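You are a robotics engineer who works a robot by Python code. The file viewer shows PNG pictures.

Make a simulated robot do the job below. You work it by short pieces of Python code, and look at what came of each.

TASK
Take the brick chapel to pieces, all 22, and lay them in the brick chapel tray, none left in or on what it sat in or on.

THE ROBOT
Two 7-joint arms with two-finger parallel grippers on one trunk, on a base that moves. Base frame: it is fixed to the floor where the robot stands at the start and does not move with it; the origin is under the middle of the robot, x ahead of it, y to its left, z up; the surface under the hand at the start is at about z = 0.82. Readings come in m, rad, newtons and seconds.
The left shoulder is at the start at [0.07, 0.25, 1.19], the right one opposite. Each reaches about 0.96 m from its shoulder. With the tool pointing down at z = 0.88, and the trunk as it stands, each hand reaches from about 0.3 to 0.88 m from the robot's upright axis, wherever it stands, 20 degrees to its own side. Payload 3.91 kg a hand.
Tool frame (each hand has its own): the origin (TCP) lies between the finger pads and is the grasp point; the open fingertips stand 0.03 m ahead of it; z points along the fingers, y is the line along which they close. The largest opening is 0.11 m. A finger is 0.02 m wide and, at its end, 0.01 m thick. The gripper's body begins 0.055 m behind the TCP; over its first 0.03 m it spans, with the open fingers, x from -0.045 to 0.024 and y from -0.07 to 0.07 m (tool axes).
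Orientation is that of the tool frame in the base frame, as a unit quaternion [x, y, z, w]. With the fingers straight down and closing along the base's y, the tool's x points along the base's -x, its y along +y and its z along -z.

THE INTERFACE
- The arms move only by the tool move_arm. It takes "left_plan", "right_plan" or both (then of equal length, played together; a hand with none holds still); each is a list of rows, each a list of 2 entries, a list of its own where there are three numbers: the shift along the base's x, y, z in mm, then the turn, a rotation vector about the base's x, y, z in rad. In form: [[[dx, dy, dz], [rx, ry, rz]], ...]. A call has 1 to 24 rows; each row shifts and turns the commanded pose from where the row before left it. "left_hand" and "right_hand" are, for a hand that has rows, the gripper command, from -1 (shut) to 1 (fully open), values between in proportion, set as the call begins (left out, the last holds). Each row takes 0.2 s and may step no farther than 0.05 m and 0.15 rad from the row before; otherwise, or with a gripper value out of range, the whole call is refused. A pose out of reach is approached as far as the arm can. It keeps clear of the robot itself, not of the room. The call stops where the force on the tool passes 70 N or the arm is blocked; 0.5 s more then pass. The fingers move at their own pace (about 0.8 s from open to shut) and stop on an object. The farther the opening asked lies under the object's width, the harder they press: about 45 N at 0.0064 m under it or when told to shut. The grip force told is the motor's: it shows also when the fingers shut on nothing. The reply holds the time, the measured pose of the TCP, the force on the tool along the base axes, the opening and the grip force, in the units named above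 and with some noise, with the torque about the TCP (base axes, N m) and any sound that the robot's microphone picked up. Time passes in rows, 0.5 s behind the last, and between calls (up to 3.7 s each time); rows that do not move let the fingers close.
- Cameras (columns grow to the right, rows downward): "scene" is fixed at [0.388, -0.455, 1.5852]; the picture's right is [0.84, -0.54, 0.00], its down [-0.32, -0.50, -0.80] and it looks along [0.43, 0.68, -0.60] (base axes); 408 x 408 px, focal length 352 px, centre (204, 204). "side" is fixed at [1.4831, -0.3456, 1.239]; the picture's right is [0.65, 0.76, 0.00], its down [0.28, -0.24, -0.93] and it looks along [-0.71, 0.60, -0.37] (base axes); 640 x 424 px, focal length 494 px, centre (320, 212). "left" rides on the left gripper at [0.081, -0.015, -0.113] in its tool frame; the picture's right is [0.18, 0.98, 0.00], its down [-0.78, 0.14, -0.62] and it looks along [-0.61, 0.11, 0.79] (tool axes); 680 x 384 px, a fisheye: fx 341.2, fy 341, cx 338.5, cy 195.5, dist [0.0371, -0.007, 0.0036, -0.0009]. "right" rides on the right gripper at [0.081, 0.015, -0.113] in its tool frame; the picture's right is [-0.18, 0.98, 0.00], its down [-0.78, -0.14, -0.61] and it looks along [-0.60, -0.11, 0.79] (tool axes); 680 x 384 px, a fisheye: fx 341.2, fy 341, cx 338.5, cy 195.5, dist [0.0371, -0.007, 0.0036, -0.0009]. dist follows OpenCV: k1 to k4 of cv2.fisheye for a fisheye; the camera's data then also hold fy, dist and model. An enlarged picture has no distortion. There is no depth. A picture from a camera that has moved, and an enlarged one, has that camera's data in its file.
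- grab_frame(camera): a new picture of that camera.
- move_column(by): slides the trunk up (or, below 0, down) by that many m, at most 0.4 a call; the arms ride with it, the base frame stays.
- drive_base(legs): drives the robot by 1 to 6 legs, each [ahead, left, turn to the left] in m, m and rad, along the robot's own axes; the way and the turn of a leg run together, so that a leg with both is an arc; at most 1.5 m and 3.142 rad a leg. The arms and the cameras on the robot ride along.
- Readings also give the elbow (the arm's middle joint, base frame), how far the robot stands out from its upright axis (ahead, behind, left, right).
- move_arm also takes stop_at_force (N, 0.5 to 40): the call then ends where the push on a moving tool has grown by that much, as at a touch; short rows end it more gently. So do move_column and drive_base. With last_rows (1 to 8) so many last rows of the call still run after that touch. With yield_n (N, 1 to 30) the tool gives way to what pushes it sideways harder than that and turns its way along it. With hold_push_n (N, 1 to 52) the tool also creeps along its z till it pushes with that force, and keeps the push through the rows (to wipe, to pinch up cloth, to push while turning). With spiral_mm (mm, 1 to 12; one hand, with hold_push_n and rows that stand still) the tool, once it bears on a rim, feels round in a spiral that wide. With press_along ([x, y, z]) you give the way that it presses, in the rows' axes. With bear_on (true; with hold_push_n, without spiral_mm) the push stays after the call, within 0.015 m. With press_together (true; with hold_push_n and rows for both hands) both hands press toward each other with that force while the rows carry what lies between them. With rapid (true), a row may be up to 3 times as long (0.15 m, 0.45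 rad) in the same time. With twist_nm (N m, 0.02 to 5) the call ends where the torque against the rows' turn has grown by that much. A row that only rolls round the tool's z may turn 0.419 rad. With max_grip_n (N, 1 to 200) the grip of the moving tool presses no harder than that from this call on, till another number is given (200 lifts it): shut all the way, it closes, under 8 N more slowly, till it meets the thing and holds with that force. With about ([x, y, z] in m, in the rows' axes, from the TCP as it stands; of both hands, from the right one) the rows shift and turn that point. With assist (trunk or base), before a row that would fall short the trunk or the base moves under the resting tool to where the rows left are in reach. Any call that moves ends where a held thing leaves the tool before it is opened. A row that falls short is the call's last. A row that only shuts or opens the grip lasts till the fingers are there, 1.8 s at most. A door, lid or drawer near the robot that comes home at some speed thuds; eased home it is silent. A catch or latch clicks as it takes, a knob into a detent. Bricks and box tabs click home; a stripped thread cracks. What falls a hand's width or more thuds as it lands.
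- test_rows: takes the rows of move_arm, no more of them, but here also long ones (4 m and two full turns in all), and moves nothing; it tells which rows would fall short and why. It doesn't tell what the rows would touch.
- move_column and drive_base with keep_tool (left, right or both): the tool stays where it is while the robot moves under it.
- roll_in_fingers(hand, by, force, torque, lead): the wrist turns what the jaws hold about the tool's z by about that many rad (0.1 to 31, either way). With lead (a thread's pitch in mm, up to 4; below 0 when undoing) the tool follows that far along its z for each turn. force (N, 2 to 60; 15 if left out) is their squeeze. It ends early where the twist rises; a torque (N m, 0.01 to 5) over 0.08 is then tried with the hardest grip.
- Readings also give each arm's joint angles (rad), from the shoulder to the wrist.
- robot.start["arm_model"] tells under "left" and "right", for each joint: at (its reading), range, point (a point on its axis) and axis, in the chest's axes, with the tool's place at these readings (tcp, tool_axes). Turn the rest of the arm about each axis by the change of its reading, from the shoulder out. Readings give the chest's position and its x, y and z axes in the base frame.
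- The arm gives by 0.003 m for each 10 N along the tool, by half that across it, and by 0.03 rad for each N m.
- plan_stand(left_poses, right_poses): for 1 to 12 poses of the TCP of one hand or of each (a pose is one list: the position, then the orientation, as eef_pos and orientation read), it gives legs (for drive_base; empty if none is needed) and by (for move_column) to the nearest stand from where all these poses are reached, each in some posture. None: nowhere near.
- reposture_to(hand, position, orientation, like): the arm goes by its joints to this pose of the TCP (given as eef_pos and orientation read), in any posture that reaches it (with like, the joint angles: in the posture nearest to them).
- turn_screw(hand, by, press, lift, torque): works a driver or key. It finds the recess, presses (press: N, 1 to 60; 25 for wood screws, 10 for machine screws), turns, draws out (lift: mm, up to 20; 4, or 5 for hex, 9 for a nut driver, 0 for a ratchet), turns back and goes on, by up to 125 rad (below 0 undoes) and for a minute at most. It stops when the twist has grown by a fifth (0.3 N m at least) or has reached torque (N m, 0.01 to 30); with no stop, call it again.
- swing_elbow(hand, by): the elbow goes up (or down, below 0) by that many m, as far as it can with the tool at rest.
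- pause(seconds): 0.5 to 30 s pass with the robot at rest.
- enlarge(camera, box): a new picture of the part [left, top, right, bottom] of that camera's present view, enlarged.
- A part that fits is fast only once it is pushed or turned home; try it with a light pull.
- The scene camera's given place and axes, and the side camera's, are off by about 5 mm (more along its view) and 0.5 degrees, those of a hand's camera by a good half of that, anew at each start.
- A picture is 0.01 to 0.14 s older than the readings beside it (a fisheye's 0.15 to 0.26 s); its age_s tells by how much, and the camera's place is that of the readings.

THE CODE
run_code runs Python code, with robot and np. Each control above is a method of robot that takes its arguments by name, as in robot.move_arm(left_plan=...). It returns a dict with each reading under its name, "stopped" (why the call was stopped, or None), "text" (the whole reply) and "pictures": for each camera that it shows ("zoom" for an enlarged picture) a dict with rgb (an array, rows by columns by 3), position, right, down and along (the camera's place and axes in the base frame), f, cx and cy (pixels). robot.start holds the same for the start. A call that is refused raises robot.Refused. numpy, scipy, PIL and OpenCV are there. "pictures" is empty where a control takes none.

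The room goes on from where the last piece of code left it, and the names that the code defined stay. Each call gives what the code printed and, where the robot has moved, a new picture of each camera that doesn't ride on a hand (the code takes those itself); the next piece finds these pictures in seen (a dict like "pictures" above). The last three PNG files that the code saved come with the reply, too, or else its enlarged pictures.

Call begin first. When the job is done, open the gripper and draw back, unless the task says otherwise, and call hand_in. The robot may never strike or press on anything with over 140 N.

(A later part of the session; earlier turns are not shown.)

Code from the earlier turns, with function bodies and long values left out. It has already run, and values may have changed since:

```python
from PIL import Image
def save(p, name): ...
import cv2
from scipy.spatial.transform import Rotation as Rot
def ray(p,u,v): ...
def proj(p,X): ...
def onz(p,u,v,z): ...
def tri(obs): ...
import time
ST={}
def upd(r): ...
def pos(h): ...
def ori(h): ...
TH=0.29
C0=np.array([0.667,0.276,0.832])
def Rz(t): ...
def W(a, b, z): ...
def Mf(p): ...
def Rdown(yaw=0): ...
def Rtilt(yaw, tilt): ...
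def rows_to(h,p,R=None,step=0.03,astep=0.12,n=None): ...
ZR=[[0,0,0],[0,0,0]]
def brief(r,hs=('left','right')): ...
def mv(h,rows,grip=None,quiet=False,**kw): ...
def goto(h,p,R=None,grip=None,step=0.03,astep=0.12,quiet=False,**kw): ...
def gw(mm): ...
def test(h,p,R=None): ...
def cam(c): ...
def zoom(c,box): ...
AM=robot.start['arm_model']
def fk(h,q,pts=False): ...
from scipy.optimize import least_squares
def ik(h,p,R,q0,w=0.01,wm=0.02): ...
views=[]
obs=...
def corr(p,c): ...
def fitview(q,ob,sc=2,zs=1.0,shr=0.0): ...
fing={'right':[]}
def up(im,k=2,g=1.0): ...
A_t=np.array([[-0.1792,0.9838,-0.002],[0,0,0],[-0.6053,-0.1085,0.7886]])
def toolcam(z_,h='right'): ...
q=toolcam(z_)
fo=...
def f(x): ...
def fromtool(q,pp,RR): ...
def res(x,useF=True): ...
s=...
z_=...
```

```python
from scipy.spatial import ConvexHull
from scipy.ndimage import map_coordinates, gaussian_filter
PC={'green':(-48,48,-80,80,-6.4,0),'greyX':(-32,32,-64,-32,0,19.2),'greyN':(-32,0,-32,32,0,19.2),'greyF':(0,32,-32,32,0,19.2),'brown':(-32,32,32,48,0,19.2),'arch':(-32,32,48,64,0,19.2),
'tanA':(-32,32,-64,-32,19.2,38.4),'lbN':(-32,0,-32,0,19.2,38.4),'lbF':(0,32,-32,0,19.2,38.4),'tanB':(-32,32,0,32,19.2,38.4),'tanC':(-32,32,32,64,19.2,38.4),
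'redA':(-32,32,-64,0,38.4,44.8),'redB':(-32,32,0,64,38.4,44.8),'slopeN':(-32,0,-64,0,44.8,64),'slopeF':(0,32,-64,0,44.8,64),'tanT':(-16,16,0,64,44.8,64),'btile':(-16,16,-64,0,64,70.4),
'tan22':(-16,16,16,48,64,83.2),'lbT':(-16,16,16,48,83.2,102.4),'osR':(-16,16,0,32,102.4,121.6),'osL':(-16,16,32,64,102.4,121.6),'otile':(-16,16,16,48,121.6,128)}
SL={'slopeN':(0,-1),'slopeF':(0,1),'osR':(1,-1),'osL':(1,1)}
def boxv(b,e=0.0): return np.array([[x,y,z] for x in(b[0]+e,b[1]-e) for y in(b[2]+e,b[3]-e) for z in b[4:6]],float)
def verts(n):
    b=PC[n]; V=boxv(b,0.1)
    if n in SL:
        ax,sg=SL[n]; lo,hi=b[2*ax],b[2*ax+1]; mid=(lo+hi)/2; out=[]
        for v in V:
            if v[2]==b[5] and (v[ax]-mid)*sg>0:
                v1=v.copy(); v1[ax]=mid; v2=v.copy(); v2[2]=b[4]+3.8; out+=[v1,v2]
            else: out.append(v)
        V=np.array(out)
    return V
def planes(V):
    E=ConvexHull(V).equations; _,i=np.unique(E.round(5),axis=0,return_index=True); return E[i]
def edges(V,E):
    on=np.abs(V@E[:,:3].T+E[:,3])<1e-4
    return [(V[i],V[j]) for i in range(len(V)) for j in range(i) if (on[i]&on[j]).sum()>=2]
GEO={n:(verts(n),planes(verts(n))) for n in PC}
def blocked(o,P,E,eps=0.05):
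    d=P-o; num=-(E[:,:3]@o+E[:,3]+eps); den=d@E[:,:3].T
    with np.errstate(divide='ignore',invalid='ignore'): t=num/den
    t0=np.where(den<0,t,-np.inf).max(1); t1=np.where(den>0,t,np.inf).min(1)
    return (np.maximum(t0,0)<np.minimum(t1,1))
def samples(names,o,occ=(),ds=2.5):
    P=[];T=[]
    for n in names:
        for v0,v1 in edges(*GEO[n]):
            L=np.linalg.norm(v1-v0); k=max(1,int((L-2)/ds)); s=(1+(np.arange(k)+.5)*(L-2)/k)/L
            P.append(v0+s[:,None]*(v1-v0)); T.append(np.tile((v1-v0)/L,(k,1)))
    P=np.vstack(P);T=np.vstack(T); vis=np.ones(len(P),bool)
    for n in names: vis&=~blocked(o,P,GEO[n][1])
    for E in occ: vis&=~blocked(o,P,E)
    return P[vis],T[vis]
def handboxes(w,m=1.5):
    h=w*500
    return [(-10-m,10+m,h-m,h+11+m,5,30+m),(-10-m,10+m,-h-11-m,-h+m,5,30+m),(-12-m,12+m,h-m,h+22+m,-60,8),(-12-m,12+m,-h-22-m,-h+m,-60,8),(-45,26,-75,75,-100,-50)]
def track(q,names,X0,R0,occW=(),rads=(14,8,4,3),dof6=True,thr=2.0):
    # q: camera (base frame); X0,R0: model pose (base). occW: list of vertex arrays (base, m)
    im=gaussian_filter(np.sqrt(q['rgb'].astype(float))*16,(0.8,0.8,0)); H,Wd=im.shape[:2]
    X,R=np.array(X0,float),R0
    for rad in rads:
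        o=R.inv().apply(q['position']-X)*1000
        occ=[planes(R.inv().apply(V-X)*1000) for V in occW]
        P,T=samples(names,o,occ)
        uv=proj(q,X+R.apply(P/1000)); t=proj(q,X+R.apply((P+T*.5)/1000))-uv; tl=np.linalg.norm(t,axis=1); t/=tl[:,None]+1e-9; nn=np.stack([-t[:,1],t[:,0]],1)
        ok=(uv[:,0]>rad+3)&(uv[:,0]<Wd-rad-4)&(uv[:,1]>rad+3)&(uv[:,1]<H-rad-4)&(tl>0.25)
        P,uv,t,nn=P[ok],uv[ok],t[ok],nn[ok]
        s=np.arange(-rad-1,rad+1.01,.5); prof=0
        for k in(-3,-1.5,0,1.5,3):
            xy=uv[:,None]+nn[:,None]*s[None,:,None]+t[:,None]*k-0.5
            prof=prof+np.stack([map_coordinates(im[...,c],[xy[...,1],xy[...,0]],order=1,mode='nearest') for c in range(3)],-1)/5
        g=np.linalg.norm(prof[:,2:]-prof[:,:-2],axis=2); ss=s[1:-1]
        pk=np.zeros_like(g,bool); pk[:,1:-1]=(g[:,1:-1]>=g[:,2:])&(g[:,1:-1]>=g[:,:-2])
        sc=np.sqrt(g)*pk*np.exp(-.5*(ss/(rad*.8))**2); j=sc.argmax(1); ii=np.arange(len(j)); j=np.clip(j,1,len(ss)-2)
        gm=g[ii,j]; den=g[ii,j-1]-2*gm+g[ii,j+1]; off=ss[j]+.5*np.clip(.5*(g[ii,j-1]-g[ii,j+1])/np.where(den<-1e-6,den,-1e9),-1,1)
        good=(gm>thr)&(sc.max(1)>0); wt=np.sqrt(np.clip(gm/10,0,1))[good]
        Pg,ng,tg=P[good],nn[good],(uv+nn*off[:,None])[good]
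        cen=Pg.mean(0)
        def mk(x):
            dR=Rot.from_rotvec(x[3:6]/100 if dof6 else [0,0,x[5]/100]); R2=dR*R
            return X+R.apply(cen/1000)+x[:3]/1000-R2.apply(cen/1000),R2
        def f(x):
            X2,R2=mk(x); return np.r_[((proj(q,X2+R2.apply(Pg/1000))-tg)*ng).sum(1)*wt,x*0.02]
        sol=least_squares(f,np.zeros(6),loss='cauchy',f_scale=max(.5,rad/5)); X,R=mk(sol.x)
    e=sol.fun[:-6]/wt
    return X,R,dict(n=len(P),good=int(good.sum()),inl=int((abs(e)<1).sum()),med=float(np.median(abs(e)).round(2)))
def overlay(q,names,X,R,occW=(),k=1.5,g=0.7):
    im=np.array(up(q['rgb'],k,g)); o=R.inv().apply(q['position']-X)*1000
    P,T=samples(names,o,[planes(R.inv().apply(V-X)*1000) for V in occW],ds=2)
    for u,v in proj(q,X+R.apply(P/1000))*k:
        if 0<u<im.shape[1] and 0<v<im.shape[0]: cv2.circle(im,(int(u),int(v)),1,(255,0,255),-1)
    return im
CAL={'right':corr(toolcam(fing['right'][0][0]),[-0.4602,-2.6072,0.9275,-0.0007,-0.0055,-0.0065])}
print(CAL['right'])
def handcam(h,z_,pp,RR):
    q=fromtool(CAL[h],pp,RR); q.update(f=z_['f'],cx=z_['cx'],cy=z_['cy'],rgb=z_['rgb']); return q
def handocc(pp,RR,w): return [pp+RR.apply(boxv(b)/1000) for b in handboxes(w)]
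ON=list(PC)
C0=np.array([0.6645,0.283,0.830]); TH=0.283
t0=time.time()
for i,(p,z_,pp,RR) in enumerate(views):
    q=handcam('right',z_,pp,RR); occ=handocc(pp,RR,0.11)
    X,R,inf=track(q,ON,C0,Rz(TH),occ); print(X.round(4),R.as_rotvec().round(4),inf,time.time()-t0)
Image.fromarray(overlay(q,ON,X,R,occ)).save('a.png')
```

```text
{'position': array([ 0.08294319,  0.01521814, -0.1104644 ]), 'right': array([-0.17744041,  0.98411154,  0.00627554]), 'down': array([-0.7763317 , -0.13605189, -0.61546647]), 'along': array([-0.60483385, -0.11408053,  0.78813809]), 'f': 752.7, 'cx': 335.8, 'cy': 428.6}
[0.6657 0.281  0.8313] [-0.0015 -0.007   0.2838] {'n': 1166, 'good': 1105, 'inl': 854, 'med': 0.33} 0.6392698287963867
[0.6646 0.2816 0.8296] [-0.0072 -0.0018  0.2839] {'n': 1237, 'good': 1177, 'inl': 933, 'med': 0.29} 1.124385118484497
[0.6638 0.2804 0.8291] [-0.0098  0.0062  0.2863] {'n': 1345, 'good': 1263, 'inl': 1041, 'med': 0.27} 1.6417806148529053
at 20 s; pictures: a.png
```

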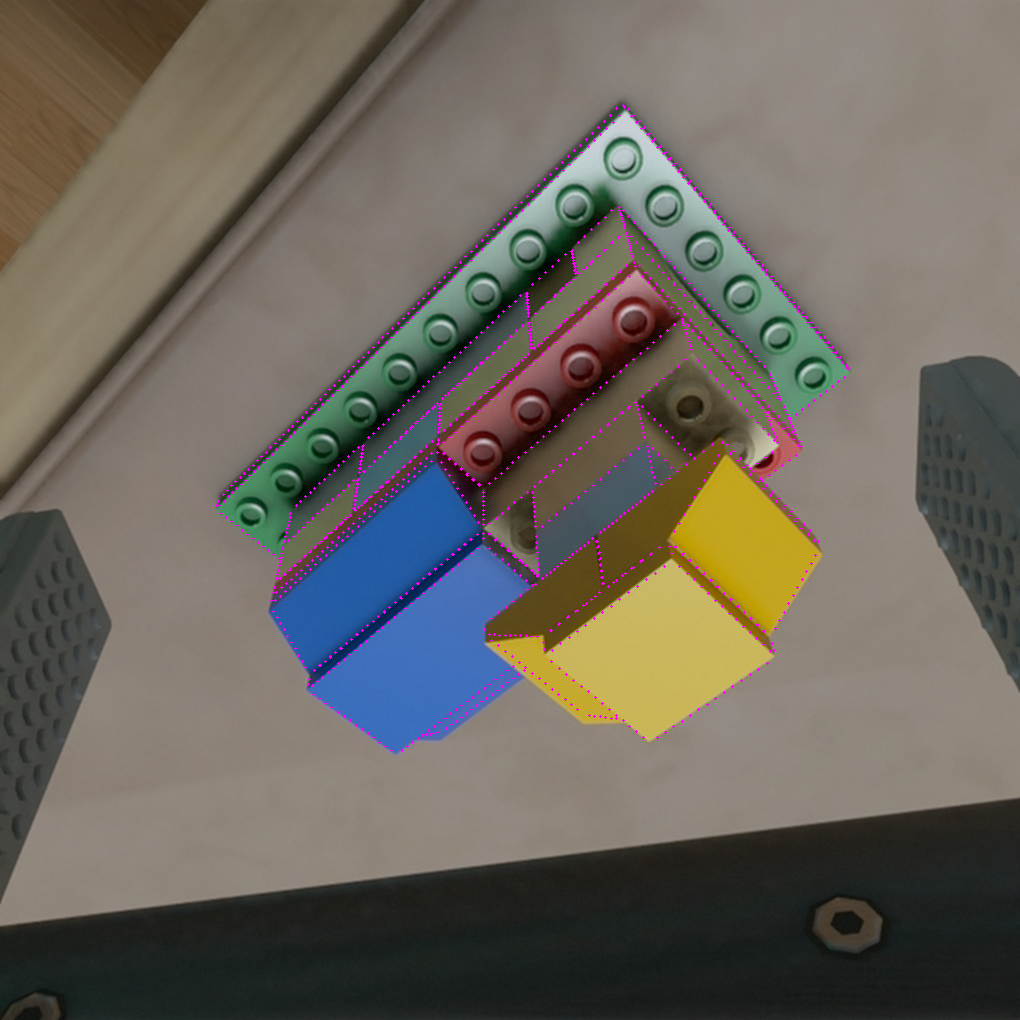

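```python
LIP=6.4
def verts(n):
    b=PC[n]; V=boxv(b,0.1)
    if n in SL:
        ax,sg=SL[n]; lo,hi=b[2*ax],b[2*ax+1]; mid=(lo+hi)/2; out=[]
        for v in V:
            if v[2]==b[5] and (v[ax]-mid)*sg>0:
                v1=v.copy(); v1[ax]=mid; v2=v.copy(); v2[2]=b[4]+LIP; out+=[v1,v2]
            else: out.append(v)
        V=np.array(out)
    return V
for LIP in (5.5,7.2,6.4):
    GEO={n:(verts(n),planes(verts(n))) for n in PC}
    print(LIP,[track(handcam('right',z_,pp,RR),ON,X,R,handocc(pp,RR,.11),rads=(8,4,3))[2]['inl'] for p,z_,pp,RR in views])
C0=np.array([0.6647,0.281,0.830]); TH=0.2845
def Rhold(h,al,yaw=0):  # al: degrees below level; left points to -b, right to +b; camera on top
    return Rtilt((np.pi/2 if h=='left' else -np.pi/2)+yaw,np.radians(90-al))
print(Rz(-TH).apply(Rhold('left',20).apply(np.eye(3))).round(2))
rng=np.random.default_rng(0)
def sols(h,p,R,n=14):
    rg=np.array(AM[h]['range']); out=[]
    for i in range(n):
        q0=np.array(ST[h+'_joint angles']) if i==0 else np.r_[rng.uniform([.6,.2,-2,.8],[2,1.4,0,2]),rng.uniform(rg[4:,0],rg[4:,1])*.8]
        q,e=ik(h,p,R,q0,w=0.003)
        if e<0.01 and not any(np.abs(q-o).max()<0.35 for o in out): out.append(q)
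    for q in out: print(q.round(2),'elbow',Mf(fk(h,q,True)[2][3]).round(0),'wrist',Mf(fk(h,q,True)[2][5]).round(0))
    return out
print('L hold tower'); sl=sols('left',W(0,40,110),Rhold('left',10))
print('L hold low'); sl2=sols('left',W(0,70,25),Rhold('left',30))
print('R pull yaw90'); sr=sols('right',W(0,0,90),Rdown(np.pi/2))
print(Mf([0.526,0.627,0.93]),Mf([1.115,0.832,0.93]),[Mf(list(c)+[.825]).round(0) for c in ((0.47,0.57),(0.677,-0.07),(1.105,0.06),(0.90,0.715))])
```

```text
5.5 [880, 944, 1074]
7.2 [955, 997, 1119]
6.4 [943, 1003, 1108]
[[-0.   -0.34  0.94]
 [-1.    0.   -0.  ]
 [-0.   -0.94 -0.34]]
L hold tower
[ 0.55  0.49 -0.63  1.65  1.92 -1.04  1.97] elbow [-305.  423.   67.] wrist [  0. 227. 143.]
[ 1.08  0.75 -1.46  1.65 -0.41  0.64 -1.66] elbow [-235.  503.  222.] wrist [  0. 227. 143.]
[ 0.54  0.48 -0.61  1.65 -1.24  1.06 -1.16] elbow [-307.  419.   64.] wrist [  0. 227. 143.]
[ 0.85  0.7  -1.13  1.65 -0.77  0.75 -1.41] elbow [-262.  489.  161.] wrist [  0. 227. 143.]
[ 1.63  0.62 -2.26  1.65 -2.52 -0.7   0.71] elbow [-171.  464.  370.] wrist [  0. 227. 143.]
L hold low
[ 0.72  0.65 -0.98  1.62  1.82 -0.95  2.02] elbow [-282.  475.  125.] wrist [  0. 235. 120.]
[ 1.17  0.75 -1.64  1.62 -0.78  0.62 -1.39] elbow [-224.  502.  243.] wrist [  0. 235. 120.]
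[ 0.87  0.71 -1.21  1.62 -1.15  0.82 -1.18] elbow [-261.  493.  167.] wrist [  0. 235. 120.]
[ 0.49  0.44 -0.55  1.62  1.53 -1.26  2.06] elbow [-320.  407.   49.] wrist [  0. 235. 120.]
[ 1.7   0.52 -2.47  1.62 -2.62 -0.54  0.79] elbow [-153.  432.  394.] wrist [  0. 235. 120.]
R pull yaw90
[ 1.41  0.29 -1.57  1.58 -1.73  1.53  2.87] elbow [-118. -351.  300.] wrist [ -0.   0. 280.]
[ 1.46  0.29 -1.64  1.58  1.46 -1.47 -0.26] elbow [-115. -350.  320.] wrist [ -0.   0. 280.]
[-36.01010832 371.02151164 100.        ] [586.8522403  402.46184671 100.        ] [array([-106.,  332.,   -5.]), array([ -87., -340.,   -5.]), array([ 361., -336.,   -5.]), array([348., 351.,  -5.])]
at 20 s; pictures: none, as the robot has not moved
```

```python
def repost(h,p,R,like):
    q,e=ik(h,p,R,np.array(like),w=0.02); print('ik',q.round(2),round(e,4))
    r=upd(robot.reposture_to(hand=h,position=list(map(float,p)),orientation=list(map(float,R.as_quat())),like=list(map(float,q)))); brief(r,(h,)); print(r[h+'_joint angles'],Mf(r[h+'_elbow']).round(0)); return r
goto('right',W(0,-220,340),Rdown(0))
repost('right',W(0,-220,340),Rdown(np.pi/2),[1.6,0.7,-1.6,1.6,1.46,-1.6,-0.26])
repost('left',W(-20,200,330),Rhold('left',50),[1.6,0.7,-1.6,1.6,-1.2,1.0,-1.2])
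```

```text
right: M=[   1.7 -219.6  341.9] F=[-0.2  0.2  0.2] T=[-0.01  0.01  0.01] w=40.4 g=0.1
  >> right joints allow a turn about the tool's z of: [5.236, -0.873]
ik [ 1.91  0.76 -1.59  1.73  1.85 -1.75 -0.57] 0.0001
 right: M=[-1.000e-01 -2.209e+02  3.418e+02] F=[-0.  -1.2 -0.1] T=[ 0.02 -0.01 -0.03] w=40.4 g=0.1
[1.866, 0.766, -1.52, 1.738, 1.827, -1.784, -0.557] [-211. -516.  448.]
ik [ 1.77  1.02 -1.54  1.82 -0.93  1.24 -0.8 ] 0.0001
 left: M=[-20.5 199.8 329.9] F=[ 1.2 -0.  -0.4] T=[-0.01 -0.01 -0.04] w=109.8 g=0.1
[1.717, 1.019, -1.464, 1.84, -0.962, 1.251, -0.764] [-283.  577.  403.]
at 33 s; pictures: scene, side
```

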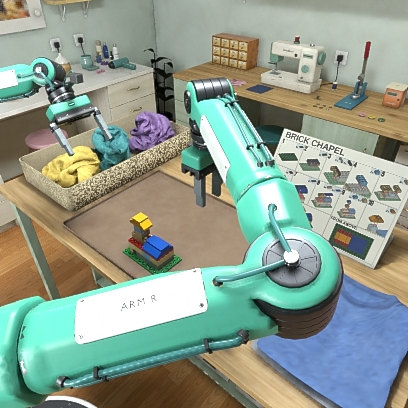

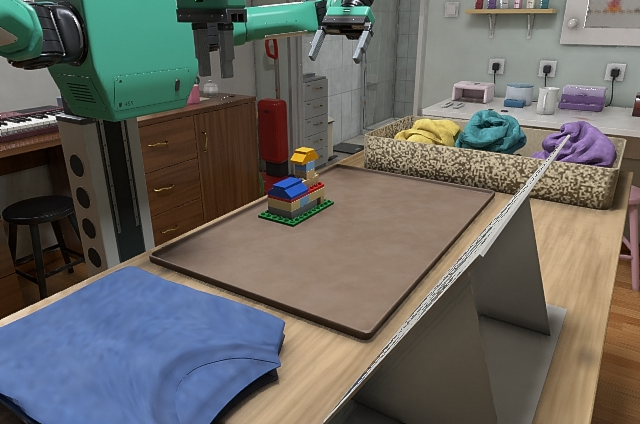

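```python
goto('left',W(30,200,150),Rhold('left',55))
fing['left']=[]
for w in (90,40):
    r=mv('left',[ZR]*4,gw(w),quiet=True); upd(robot.pause(seconds=0.5))
    z_=zoom('left',[200,70,480,250]); fing['left'].append((z_,pos('left'),ori('left'),ST['left_grip_width']))
    RR=ori('left'); print(ST['left_grip_width'],(RR.inv().apply(z_['position']-pos('left'))*1000).round(1),RR.inv().apply(z_['along']).round(4),RR.inv().apply(z_['right']).round(4),z_['f'],z_['cx'],z_['cy'])
up(fing['left'][0][0]['rgb'][150:480],2,0.8).save('a.png'); up(fing['left'][1][0]['rgb'][150:480],2,0.8).save('b.png')
```

```text
left: M=[ 29.1 200.7 150.7] F=[0.1 0.1 0. ] T=[ 0.01 -0.01  0.01] w=109.8 g=0.0
  >> left joints allow a turn about the tool's z of: [2.094, -4.363]
0.0897 [  79.9  -15.2 -113.2] [-0.606   0.1103  0.7877] [1.794e-01 9.837e-01 2.000e-04] 752.7 335.8 428.6
0.0402 [  79.8  -14.8 -113.2] [-0.6055  0.1081  0.7884] [1.769e-01 9.842e-01 9.000e-04] 752.7 335.8 428.6
at 39 s; pictures: scene, side, a.png, b.png
```

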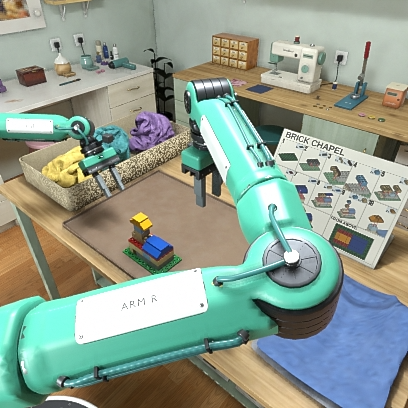

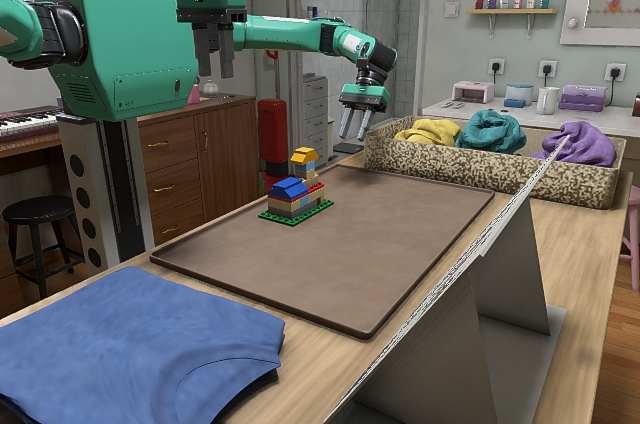

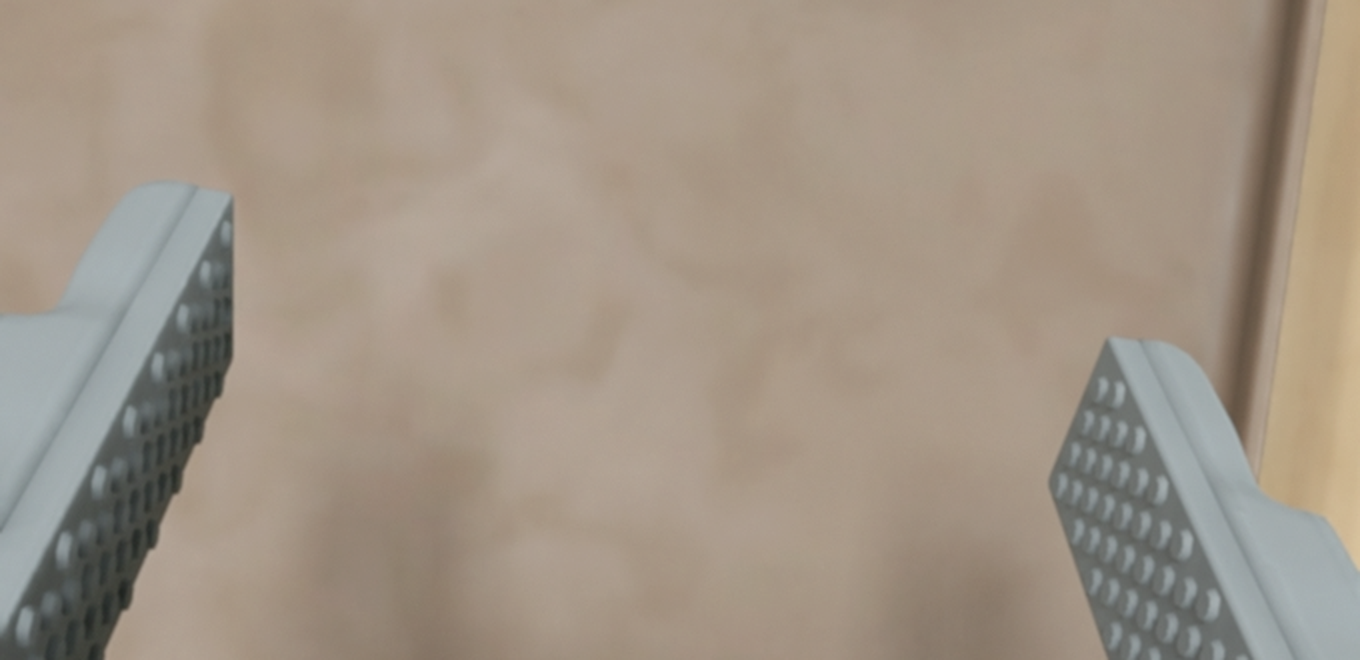

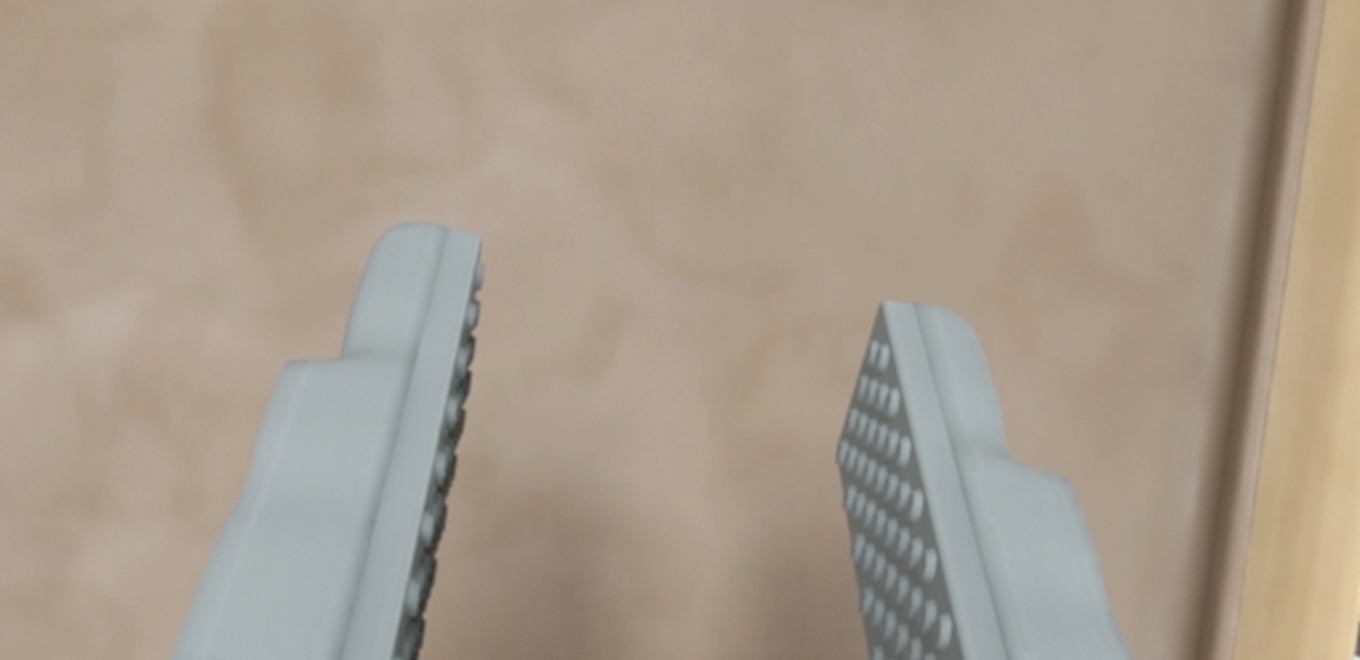

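```python
A_l=np.array([[0.1792,0.9838,0.0],[0,0,0],[-0.6055,0.1095,0.7883]]); A_l[1]=np.cross(A_l[2],A_l[0])
ql=dict(position=np.array([81.0,-15.0,-113.0])/1000,right=A_l[0],down=A_l[1],along=A_l[2],f=752.7,cx=335.8,cy=428.6)
fl=[((234,195),-44.85,1),((234,362),-44.85,-1),((1109,337),44.85,1),((1048,484),44.85,-1),((482,235),-20.1,1),((882,301),20.1,1),((835,457),20.1,-1)]
def f(x):
    qq=corr(ql,x[:6])
    return np.r_[np.concatenate([proj(qq,np.array([sx*x[6],y+np.sign(y)*x[7],30])/1000)[0]-[uv[0]/2,uv[1]/2+150] for uv,y,sx in fl]),x[:3]/3*.3,x[3:6]/.005*.3]
s=least_squares(f,[0,0,0,0,0,0,10,0],x_scale=[1,1,1,.005,.005,.005,1,1]); print(s.x.round(4),s.fun.round(2))
CAL['left']=corr(ql,s.x[:6]); print(CAL['left']['position'])
OTH={'left':'right','right':'left'}
FR={h:(C0.copy(),Rz(TH)) for h in OTH}
LAST={}
def see(h,names=None,rads=(14,8,4,3),show=None,size=None,store=True,guess=None,quiet=False):
    names=ON if names is None else names
    X,R=FR[h] if guess is None else guess
    pp,RR=pos(h),ori(h)
    fq=fromtool(CAL[h],pp,RR); fq.update(f=341.2,fy=341.,cx=338.5,cy=195.5,dist=[0.0371,-0.007,0.0036,-0.0009],model='fisheye')
    V=np.vstack([GEO[n][0] for n in names]); uv=proj(fq,X+R.apply(V/1000))
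    lo=np.clip(uv.min(0)-18,[100,0],[580,270]); hi=np.clip(uv.max(0)+18,[100,0],[580,270]); c=(lo+hi)/2; s=min(max((hi-lo).max(),140),340) if size is None else size
    x0=np.clip(c[0]-s/2,0,680-s); y0=np.clip(c[1]-s/2,0,384-s)
    z_=zoom(h,[x0,y0,x0+s,y0+s]); q=handcam(h,z_,pp,RR)
    occ=handocc(pp,RR,ST[h+'_grip_width'])+handocc(pos(OTH[h]),ori(OTH[h]),ST[OTH[h]+'_grip_width'])
    X,R,inf=track(q,names,X,R,occ,rads=rads)
    if store: FR[h]=(X,R)
    LAST[h]=(q,names,X,R,occ)
    tip=R.inv().apply(pp+RR.apply([0,0,.03])-X)*1000
    if not quiet: print(f' see {h}: model at {Mf(X).round(1)} rot {(Rz(-TH)*R).as_rotvec().round(3)} tip {tip.round(1)} {inf}')
    if show: Image.fromarray(overlay(q,names,X,R,occ,k=1.2)).save(show)
    return tip,inf
def tipof(h):
    X,R=FR[h]; return R.inv().apply(pos(h)+ori(h).apply([0,0,.03])-X)*1000
def mpose(h,tip,Rn):
    X,R=FR[h]; v=R.apply([1,0,0]); Rw=Rz(np.arctan2(v[1],v[0])-TH)*Rn
    return X+R.apply(np.array(tip,float)/1000)-Rw.apply([0,0,.03]),Rw
def tgo(h,tip,Rn,grip=None,quiet=True,**kw):
    p,Rw=mpose(h,tip,Rn); r=goto(h,p,Rw,grip,quiet=True,**kw)
    if r['stopped'] or not quiet or 'short' in r['text']: brief(r,(h,))
    return r
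def brief(r,hs=('left','right')):
    for h in hs:
        f=Rz(-TH).apply(r[h+'_contact_force']); t=Rz(-TH).apply(r[h+'_wrist_torque'])
        print(f" {h}: tip={tipof(h).round(1)} F={f.round(1)} T={t.round(2)} w={r[h+'_grip_width']*1000:.1f} g={r[h+'_gripper_force']}")
    if r.get('stopped'): print('  STOPPED:',r['stopped'])
    known=('time_s','left_','right_','trunk travel','robot x','stands out','chest ','left joints allow','right joints allow')
    for l in r['text'].split('\n'):
        if not l.startswith(known) and l.strip(): print('  >>',l)
np.set_printoptions(suppress=True,linewidth=160)
tgo('left',(0,110,110),Rhold('left',8),gw(50),quiet=False)
print(ST['left_joint angles'],Mf(ST['left_elbow']).round(0))
see('left',show='a.png')
```

```text
[ 1.0763e+00 -1.2847e+00  2.9311e+00 -1.8000e-03 -2.7000e-03  1.2000e-03
  9.8005e+00  7.4490e-01] [-0.11 -0.16 -0.09  0.47 -0.28  0.22 -0.15  1.08  0.15  0.12 -0.07 -0.27
  0.58 -1.44  0.11 -0.13  0.29 -0.11 -0.16  0.07]
[ 0.08041439 -0.01380052 -0.1098986 ]
 left: tip=[  2.5 110.4 110. ] F=[-0.   0.3  0. ] T=[ 0.02  0.01 -0.01] w=50.5 g=0.1
[0.866, 0.885, -1.161, 1.637, -0.51, 0.871, -1.63] [-297.  546.  200.]
 see left: model at [-0.9 -2.7  2.6] rot [-0.011 -0.007  0.003] tip [  4.5 111.9 108.6] {'n': 810, 'good': 809, 'inl': 529, 'med': 0.61}
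at 41 s; pictures: scene, side, a.png
```

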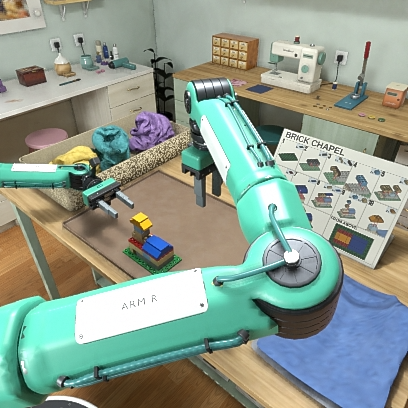

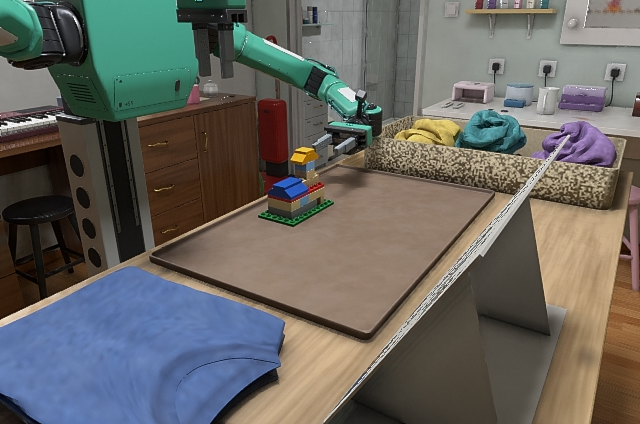

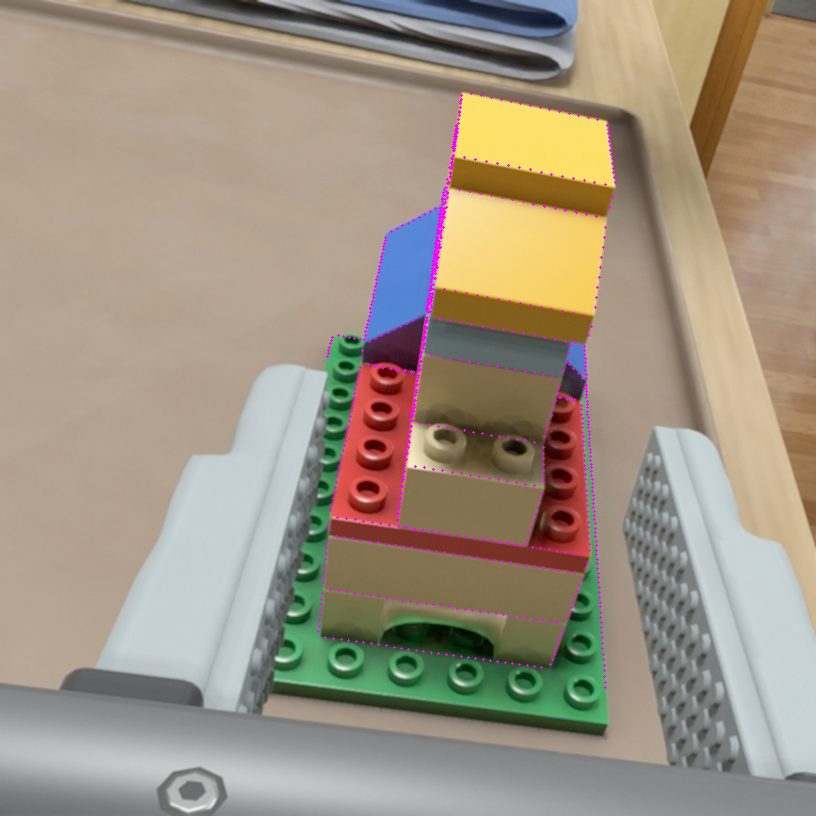

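```python
TIP=0.0275
for h in CAL: CAL[h]['position']=CAL[h]['position']-np.array([0,0,0.0025])
C0=np.array([0.6647,0.281,0.8325]); FR={h:(C0.copy(),Rz(TH)) for h in OTH}
def handboxes(w,m=1.5):
    h=w*500
    return [(-10-m,10+m,h-m,h+11+m,5,27.5+m),(-10-m,10+m,-h-11-m,-h+m,5,27.5+m),(-12-m,12+m,h-m,h+22+m,-60,8),(-12-m,12+m,-h-22-m,-h+m,-60,8),(-45,28,-75,75,-100,-50)]
def tipof(h):
    X,R=FR[h]; return R.inv().apply(pos(h)+ori(h).apply([0,0,TIP])-X)*1000
def mpose(h,tip,Rn):
    X,R=FR[h]; v=R.apply([1,0,0]); Rw=Rz(np.arctan2(v[1],v[0])-TH)*Rn
    return X+R.apply(np.array(tip,float)/1000)-Rw.apply([0,0,TIP]),Rw
def see(h,names=None,rads=(14,8,4,3),show=None,size=None,store=True,guess=None,quiet=False):
    names=ON if names is None else names
    X,R=FR[h] if guess is None else guess
    pp,RR=pos(h),ori(h)
    fq=fromtool(CAL[h],pp,RR); fq.update(f=341.2,fy=341.,cx=338.5,cy=195.5,dist=[0.0371,-0.007,0.0036,-0.0009],model='fisheye')
    V=np.vstack([GEO[n][0] for n in names]); uv=proj(fq,X+R.apply(V/1000))
    lo=np.clip(uv.min(0)-18,[100,0],[580,270]); hi=np.clip(uv.max(0)+18,[100,0],[580,270]); c=(lo+hi)/2; s=min(max((hi-lo).max(),140),340) if size is None else size
    x0=np.clip(c[0]-s/2,0,680-s); y0=np.clip(c[1]-s/2,0,384-s)
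    z_=zoom(h,[x0,y0,x0+s,y0+s]); q=handcam(h,z_,pp,RR)
    occ=handocc(pp,RR,ST[h+'_grip_width'])+handocc(pos(OTH[h]),ori(OTH[h]),ST[OTH[h]+'_grip_width'])
    X,R,inf=track(q,names,X,R,occ,rads=rads)
    if store: FR[h]=(X,R)
    LAST[h]=(q,names,X,R,occ)
    tip=R.inv().apply(pp+RR.apply([0,0,TIP])-X)*1000
    if not quiet: print(f' see {h}: model at {Mf(X).round(1)} rot {(Rz(-TH)*R).as_rotvec().round(3)} tip {tip.round(1)} {inf}')
    if show: Image.fromarray(overlay(q,names,X,R,occ,k=1.0)).save(show)
    return tip,inf
def mrow(d,rv=(0,0,0),n=1): # rows from a shift in model axes (mm)
    return [[list(map(float,Rz(TH).apply(np.array(d,float))/n)),list(map(float,Rz(TH).apply(np.array(rv,float))/n))] for _ in range(n)]
RP=Rdown(np.pi/2)
see('left')
tgo('right',(0,-20,190),RP,gw(10))
see('right')
tgo('right',(0,32,136),RP)
see('right',show='a.png')
r=mv('right',mrow((0,0,-12),n=24),stop_at_force=2.5)
r=upd(robot.pause(seconds=0.6)); brief(r,('right',))
see('right')
r=mv('right',mrow((0,0,15),n=2))
```

```text
see left: model at [-0.9 -0.3  0.6] rot [-0.012 -0.008  0.002] tip [  4.5 111.9 108.7] {'n': 773, 'good': 770, 'inl': 521, 'med': 0.62}
 see right: model at [ 1.4  0.7 -1.1] rot [ 0.01  -0.011 -0.001] tip [  2.  -16.4 188.8] {'n': 643, 'good': 515, 'inl': 415, 'med': 0.34}
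 see right: model at [-1.7  0.6 -1.2] rot [-0.    -0.005  0.004] tip [  0.6  29.3 139.3] {'n': 331, 'good': 331, 'inl': 270, 'med': 0.46}
 right: tip=[  0.6  29.2 131.1] F=[-0.1 -1.2  0.3] T=[ 0.01 -0.    0.  ] w=10.1 g=0.0
  STOPPED: stopped in row 18 (right hand): the force on the tool changed by as much as was asked; the commanded pose now lies on the row's line, as far along as the tool got
  >> stopped in row 18 (right hand): the force on the tool changed by as much as was asked; the commanded pose now lies on the row's line, as far along as the tool got
 right: tip=[  0.7  29.4 131.1] F=[-0.7 -0.2  0.5] T=[-0.02  0.01  0.02] w=10.1 g=0.0
 see right: model at [-1.4  1.1  0.8] rot [-0.002 -0.006  0.004] tip [  0.5  28.7 129.2] {'n': 334, 'good': 334, 'inl': 254, 'med': 0.38}
 right: tip=[  0.6  26.8 144.8] F=[ 0.  -0.3  0.9] T=[0.01 0.03 0.  ] w=10.1 g=0.0
at 49 s; pictures: scene, side, a.png
```

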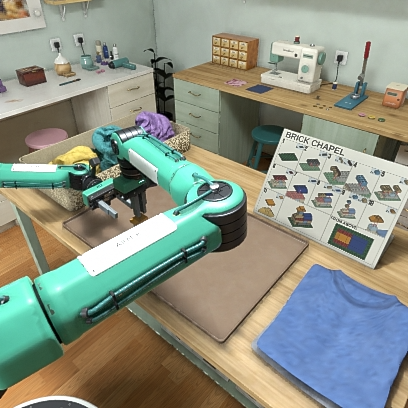

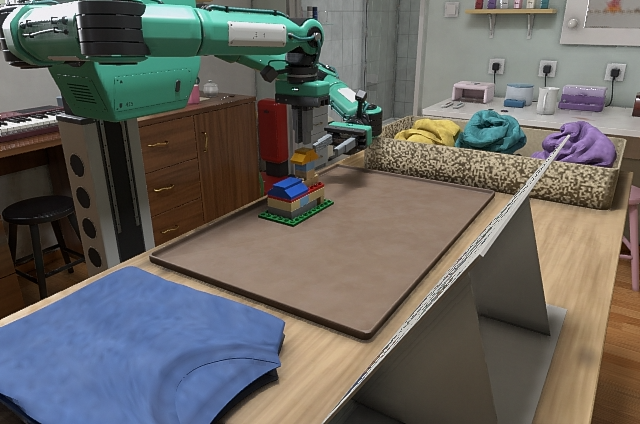

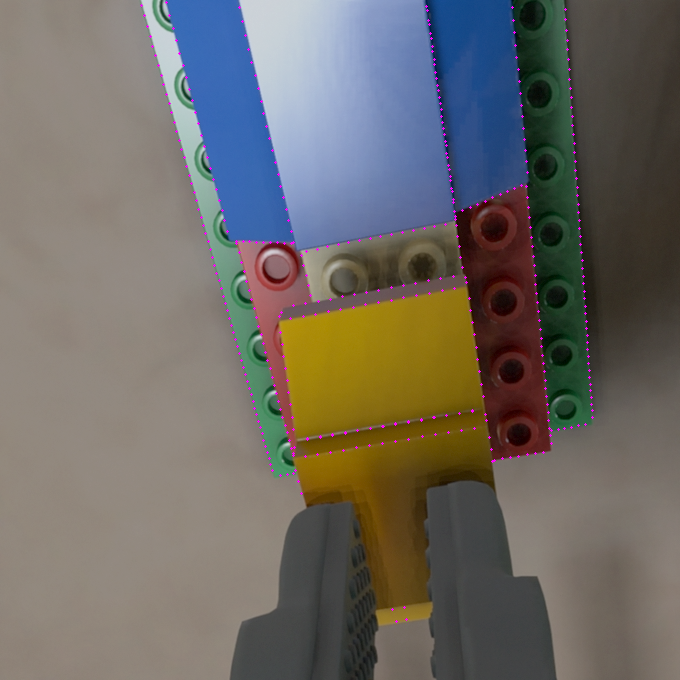

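```python
TIP=0.0283
def pause(s=0.5): return upd(robot.pause(seconds=s))
def servo(h,tip,Rn,tol=(0.8,1.0,0.7),it=4,show=None,names=None,rads=(10,5,3)):
    tip=np.array(tip,float)
    for i in range(it+1):
        pause(); t,inf=see(h,names=names,rads=rads,quiet=True)
        e=tip-t; p,Rw=mpose(h,tip,Rn); ea=(Rw*ori(h).inv()).as_rotvec()
        ok=inf['inl']>60 and inf['inl']>0.35*inf['good']
        if not ok or np.linalg.norm(e)>12: print(' servo: doubtful fit',t.round(1),inf); Image.fromarray(overlay(*LAST[h],k=1)).save('bad.png'); raise RuntimeError('fit')
        if (np.all(np.abs(e)<tol) and np.linalg.norm(ea)<0.012) or i==it: break
        r=goto(h,p,Rw,quiet=True,stop_at_force=8)
        if r['stopped']: brief(r,(h,)); raise RuntimeError('touch')
    X,R=FR[h]
    print(f' servo {h}: tip {t.round(1)} ea {ea.round(3)} it {i} model {Mf(X).round(1)} rot {(Rz(-TH)*R).as_rotvec().round(3)} inl {inf["inl"]}/{inf["good"]}')
    if show: Image.fromarray(overlay(*LAST[h],k=1.0)).save(show)
    return t
tgo('right',(0,-40,200),RP,gw(50))
r=upd(robot.swing_elbow(hand='left',by=0.08)); brief(r,('left',)); print(ST['left_joint angles'],Mf(ST['left_elbow']).round(0))
RH=Rhold('left',0)
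tgo('left',(0,85,107),RH,gw(50))
servo('left',(0,85,107),RH)
tgo('left',(0,6,107),RH,stop_at_force=6)
servo('left',(0,6,107),RH,show='a.png')
print(ST['left_joint angles'],Mf(ST['left_elbow']).round(0))
save(zoom('side',[250,110,400,230]),'b.png')
```

```text
left: tip=[  4.3 110.7 107.8] F=[-0.2 -0.7 -0.3] T=[ 0.02 -0.01  0.01] w=50.5 g=0.1
[1.211, 0.918, -1.663, 1.632, -0.098, 0.801, -1.943] [-263.  554.  275.]
 servo left: tip [  0.3  84.8 106.9] ea [-0.003 -0.001 -0.003] it 1 model [-1.3  1.3 -1.4] rot [ 0.    -0.002  0.002] inl 256/326
 servo left: tip [  0.6   6.8 107.6] ea [-0.001 -0.003 -0.001] it 2 model [-0.3  1.5 -1.5] rot [ 0.    -0.002  0.009] inl 74/86
[1.103, 0.735, -1.569, 1.627, -0.005, 0.677, -2.035] [-229.  499.  220.]
at 60 s; pictures: scene, side, a.png, b.png
```

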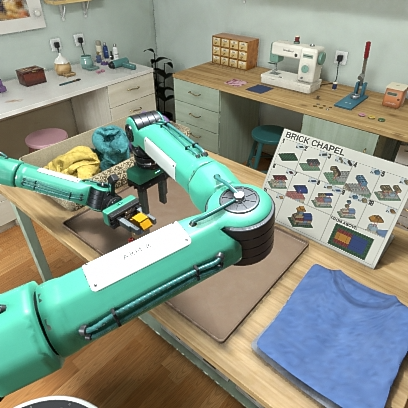

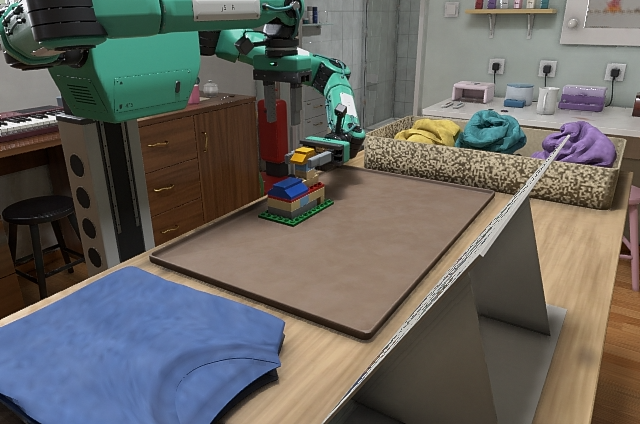

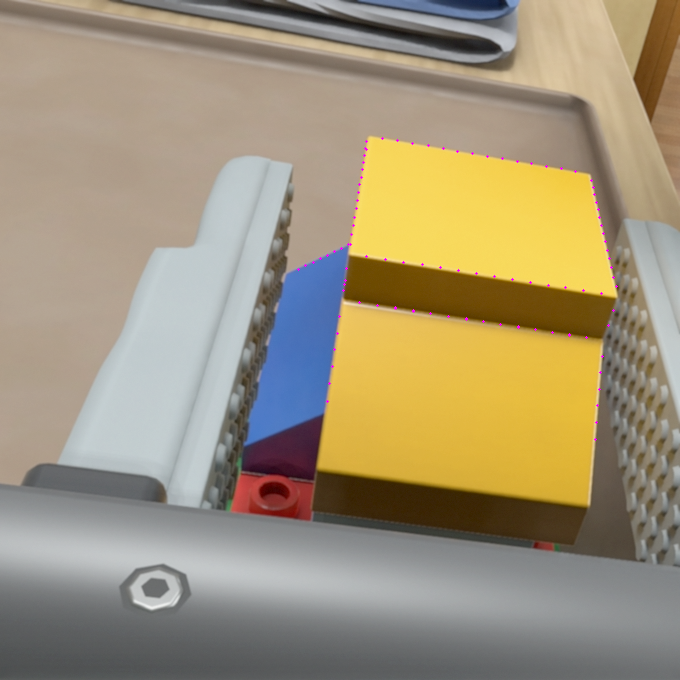

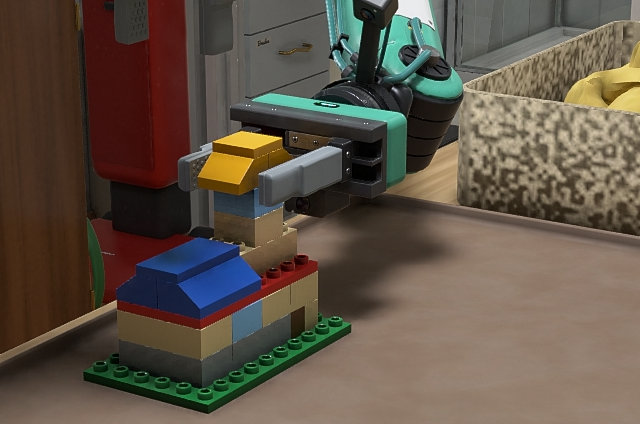

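```python
r=mv('left',[ZR]*4,-1); brief(pause(),('left',))
see('right')
tgo('right',(0,32,140),RP,gw(46))
servo('right',(0,32,140),RP)
tgo('right',(0,32,123),RP,stop_at_force=5)
servo('right',(0,32,122.6),RP,tol=(0.8,1.5,0.5),show='a.png')
save(zoom('side',[270,125,350,185]),'b.png')
```

```text
left: tip=[ -0.    6.  105.8] F=[-1.1  0.   0.2] T=[-0.    0.02 -0.01] w=31.2 g=44.5
 left: tip=[  0.    6.  105.7] F=[-0.3  0.4 -0.5] T=[0.02 0.03 0.01] w=31.2 g=44.8
 see right: model at [-1.2  1.3 -0.6] rot [ 0.001 -0.006  0.004] tip [ -1.2 -39.7 199.5] {'n': 814, 'good': 813, 'inl': 757, 'med': 0.23}
 servo right: tip [  0.7  32.2 140. ] ea [-0.004  0.001  0.004] it 2 model [ 0.   1.7 -1.3] rot [-0.007 -0.003  0.006] inl 252/290
 servo right: tip [  0.6  32.4 122.5] ea [-0.006 -0.008 -0.003] it 2 model [0.7 2.1 0.3] rot [-0.004 -0.004  0.007] inl 245/286
at 70 s; pictures: scene, side, a.png, b.png
```

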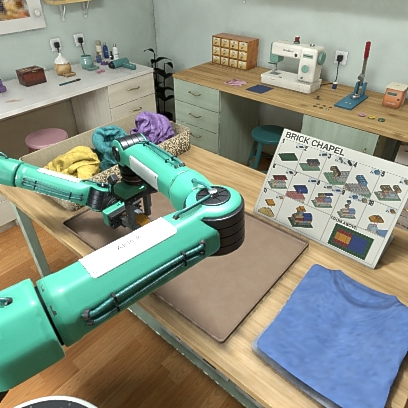

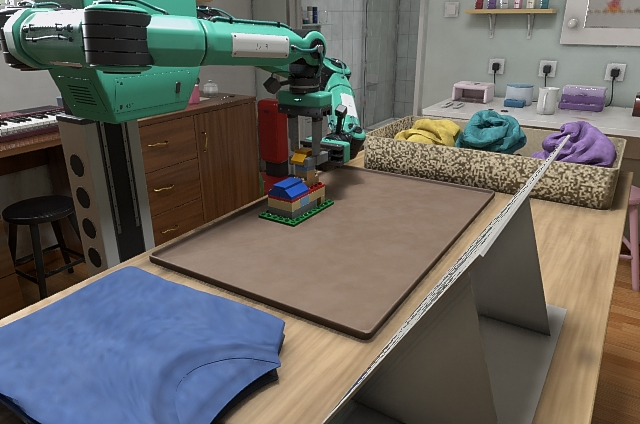

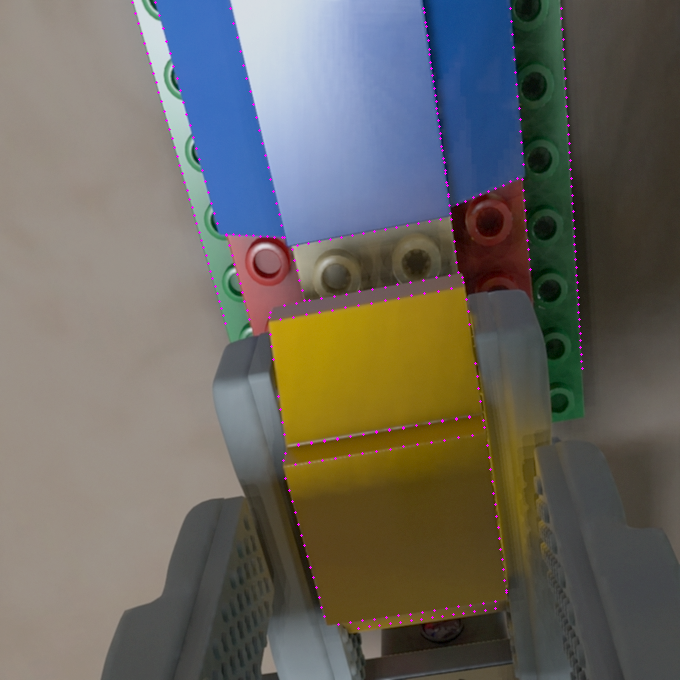

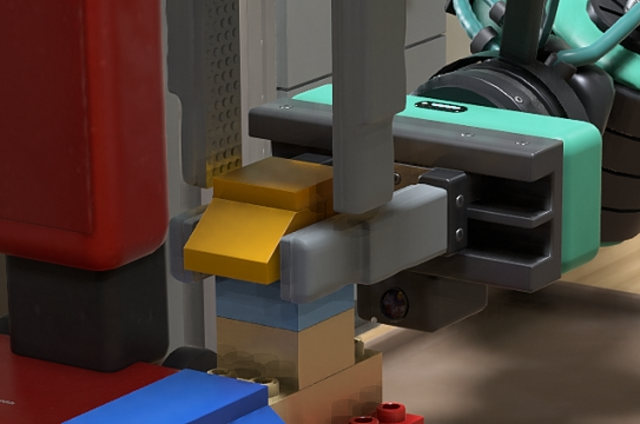

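```python
r=mv('right',[ZR]*4,-1)
for i in range(10):
    r=mv('right',mrow((0,0,1.5)),quiet=True); brief(r)
    f=r['right_contact_force'][2]
    if r['stopped'] or (i>1 and abs(f)<1.5): break
save(zoom('side',[270,125,350,185]),'b.png')
```

```text
right: tip=[  0.   32.1 122.5] F=[-1.  -1.  -0.8] T=[-0.02  0.02  0.01] w=30.6 g=44.4
 left: tip=[  0.1   6.7 107.6] F=[-0.2  0.2  2.1] T=[ 0.05 -0.    0.02] w=31.2 g=44.8
 right: tip=[ -1.   30.1 123.6] F=[ 0.7  0.4 -3.8] T=[ 0.   -0.03  0.  ] w=30.6 g=44.6
 left: tip=[ -0.5   7.  108. ] F=[-0.7  0.2  4.9] T=[0.05 0.07 0.03] w=31.2 g=44.6
 right: tip=[ -0.8  30.5 123.1] F=[-0.  -0.1 -6.6] T=[-0.   -0.04 -0.01] w=30.5 g=44.5
 left: tip=[ -0.9   6.8 108.5] F=[ 0.4 -0.8  5.2] T=[0.09 0.03 0.  ] w=31.2 g=45.3
 right: tip=[ -0.8  32.1 122.9] F=[ 0.1  0.4 -7.6] T=[-0.01 -0.04 -0.05] w=30.5 g=44.2
 left: tip=[  0.2   6.3 108.5] F=[ 1.5 -1.4  7.2] T=[0.05 0.05 0.  ] w=31.2 g=44.9
 right: tip=[ -1.1  29.3 125.9] F=[-0.8  0.2 -8.2] T=[0.01 0.04 0.  ] w=30.5 g=44.1
  >> heard: pop
 left: tip=[ -0.5   7.1 106.1] F=[-0.2 -0.4  0.8] T=[-0.02 -0.04 -0.03] w=31.2 g=44.6
 right: tip=[  0.1  30.2 129. ] F=[0.4 0.3 0.1] T=[-0.03 -0.02  0.  ] w=30.5 g=44.1
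at 74 s; pictures: scene, side, b.png
```

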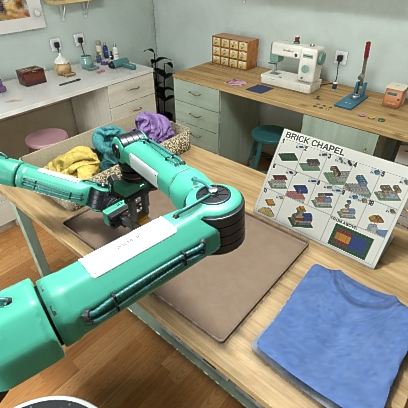

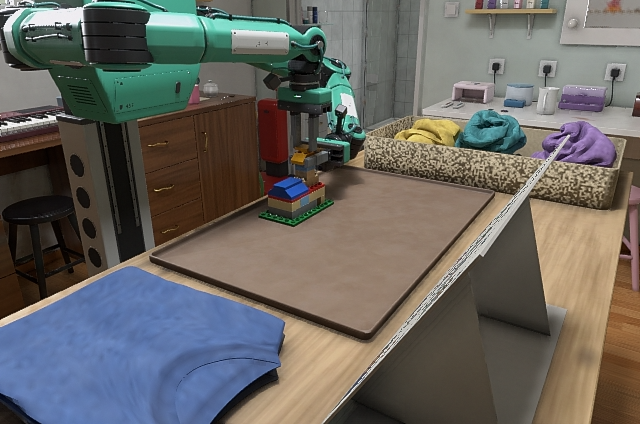

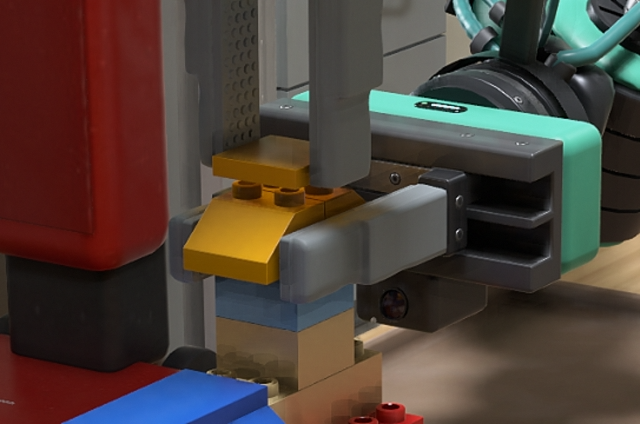

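```python
def tipW(h): return Mf(pos(h)+ori(h).apply([0,0,TIP]))
def wgo(h,tip,Rn,grip=None,**kw):
    r=goto(h,W(*tip)-Rn.apply([0,0,TIP]),Rn,grip,quiet=True,**kw)
    if r['stopped'] or 'short' in r['text'] or 'heard' in r['text']: brief(r,(h,))
    if r['stopped']: raise RuntimeError('stopped')
    return r
PLACED={}
def lay(name,a,b,below,Rn=None,h='right',zc=None,op=12,zup=70):
    # below: how far the piece's underside is under the fingertips (mm)
    Rn=RP if Rn is None else Rn
    t=tipW(h); zc=max(t[2],60+below) if zc is None else zc
    if zc>t[2]+2: wgo(h,(t[0],t[1],zc),ori(h))
    w0=ST[h+'_grip_width']*1000
    wgo(h,(a,b,zc),Rn); wgo(h,(a,b,-6.4+below+9),Rn,step=0.025)
    r=mv(h,mrow((0,0,-18),n=18),quiet=True,stop_at_force=2.5)
    t=tipW(h); print(f' lay {name}: tip {t.round(1)} expected z {-6.4+below:.1f} w {ST[h+"_grip_width"]*1000:.1f} touch {bool(r["stopped"])}', [l for l in r['text'].split('\n') if 'heard' in l])
    if not r['stopped'] or abs(t[2]+6.4-below)>5: raise RuntimeError('lay')
    r=mv(h,[ZR]*3,gw(min(110,w0+op)),quiet=True)
    if 'heard' in r['text']: brief(r,(h,))
    mv(h,mrow((0,0,25),n=2)+mrow((0,0,zup-25),n=2),quiet=True)
    PLACED[name]=(a,b)
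mv('right',mrow((0,-10,35),n=3))
ON.remove('otile')
print(test('right',W(208,-300,30),RP)); print(test('right',W(208,-100,30),RP))
lay('otile',208,-295,1.0)
print(ST['right_joint angles'])
save(cam('right'),'a.png')
```

```text
right: tip=[ -1.7  21.6 164.4] F=[-0.1 -0.3 -0.6] T=[-0.   -0.01  0.01] w=30.5 g=44.3
every row is in reach
every row is in reach
 lay otile: tip [ 205.4 -295.5   -4.9] expected z -5.4 w 30.5 touch True []
[1.487, 0.506, -1.604, 0.925, 1.555, -1.464, -1.145]
at 86 s; pictures: scene, side, a.png
```

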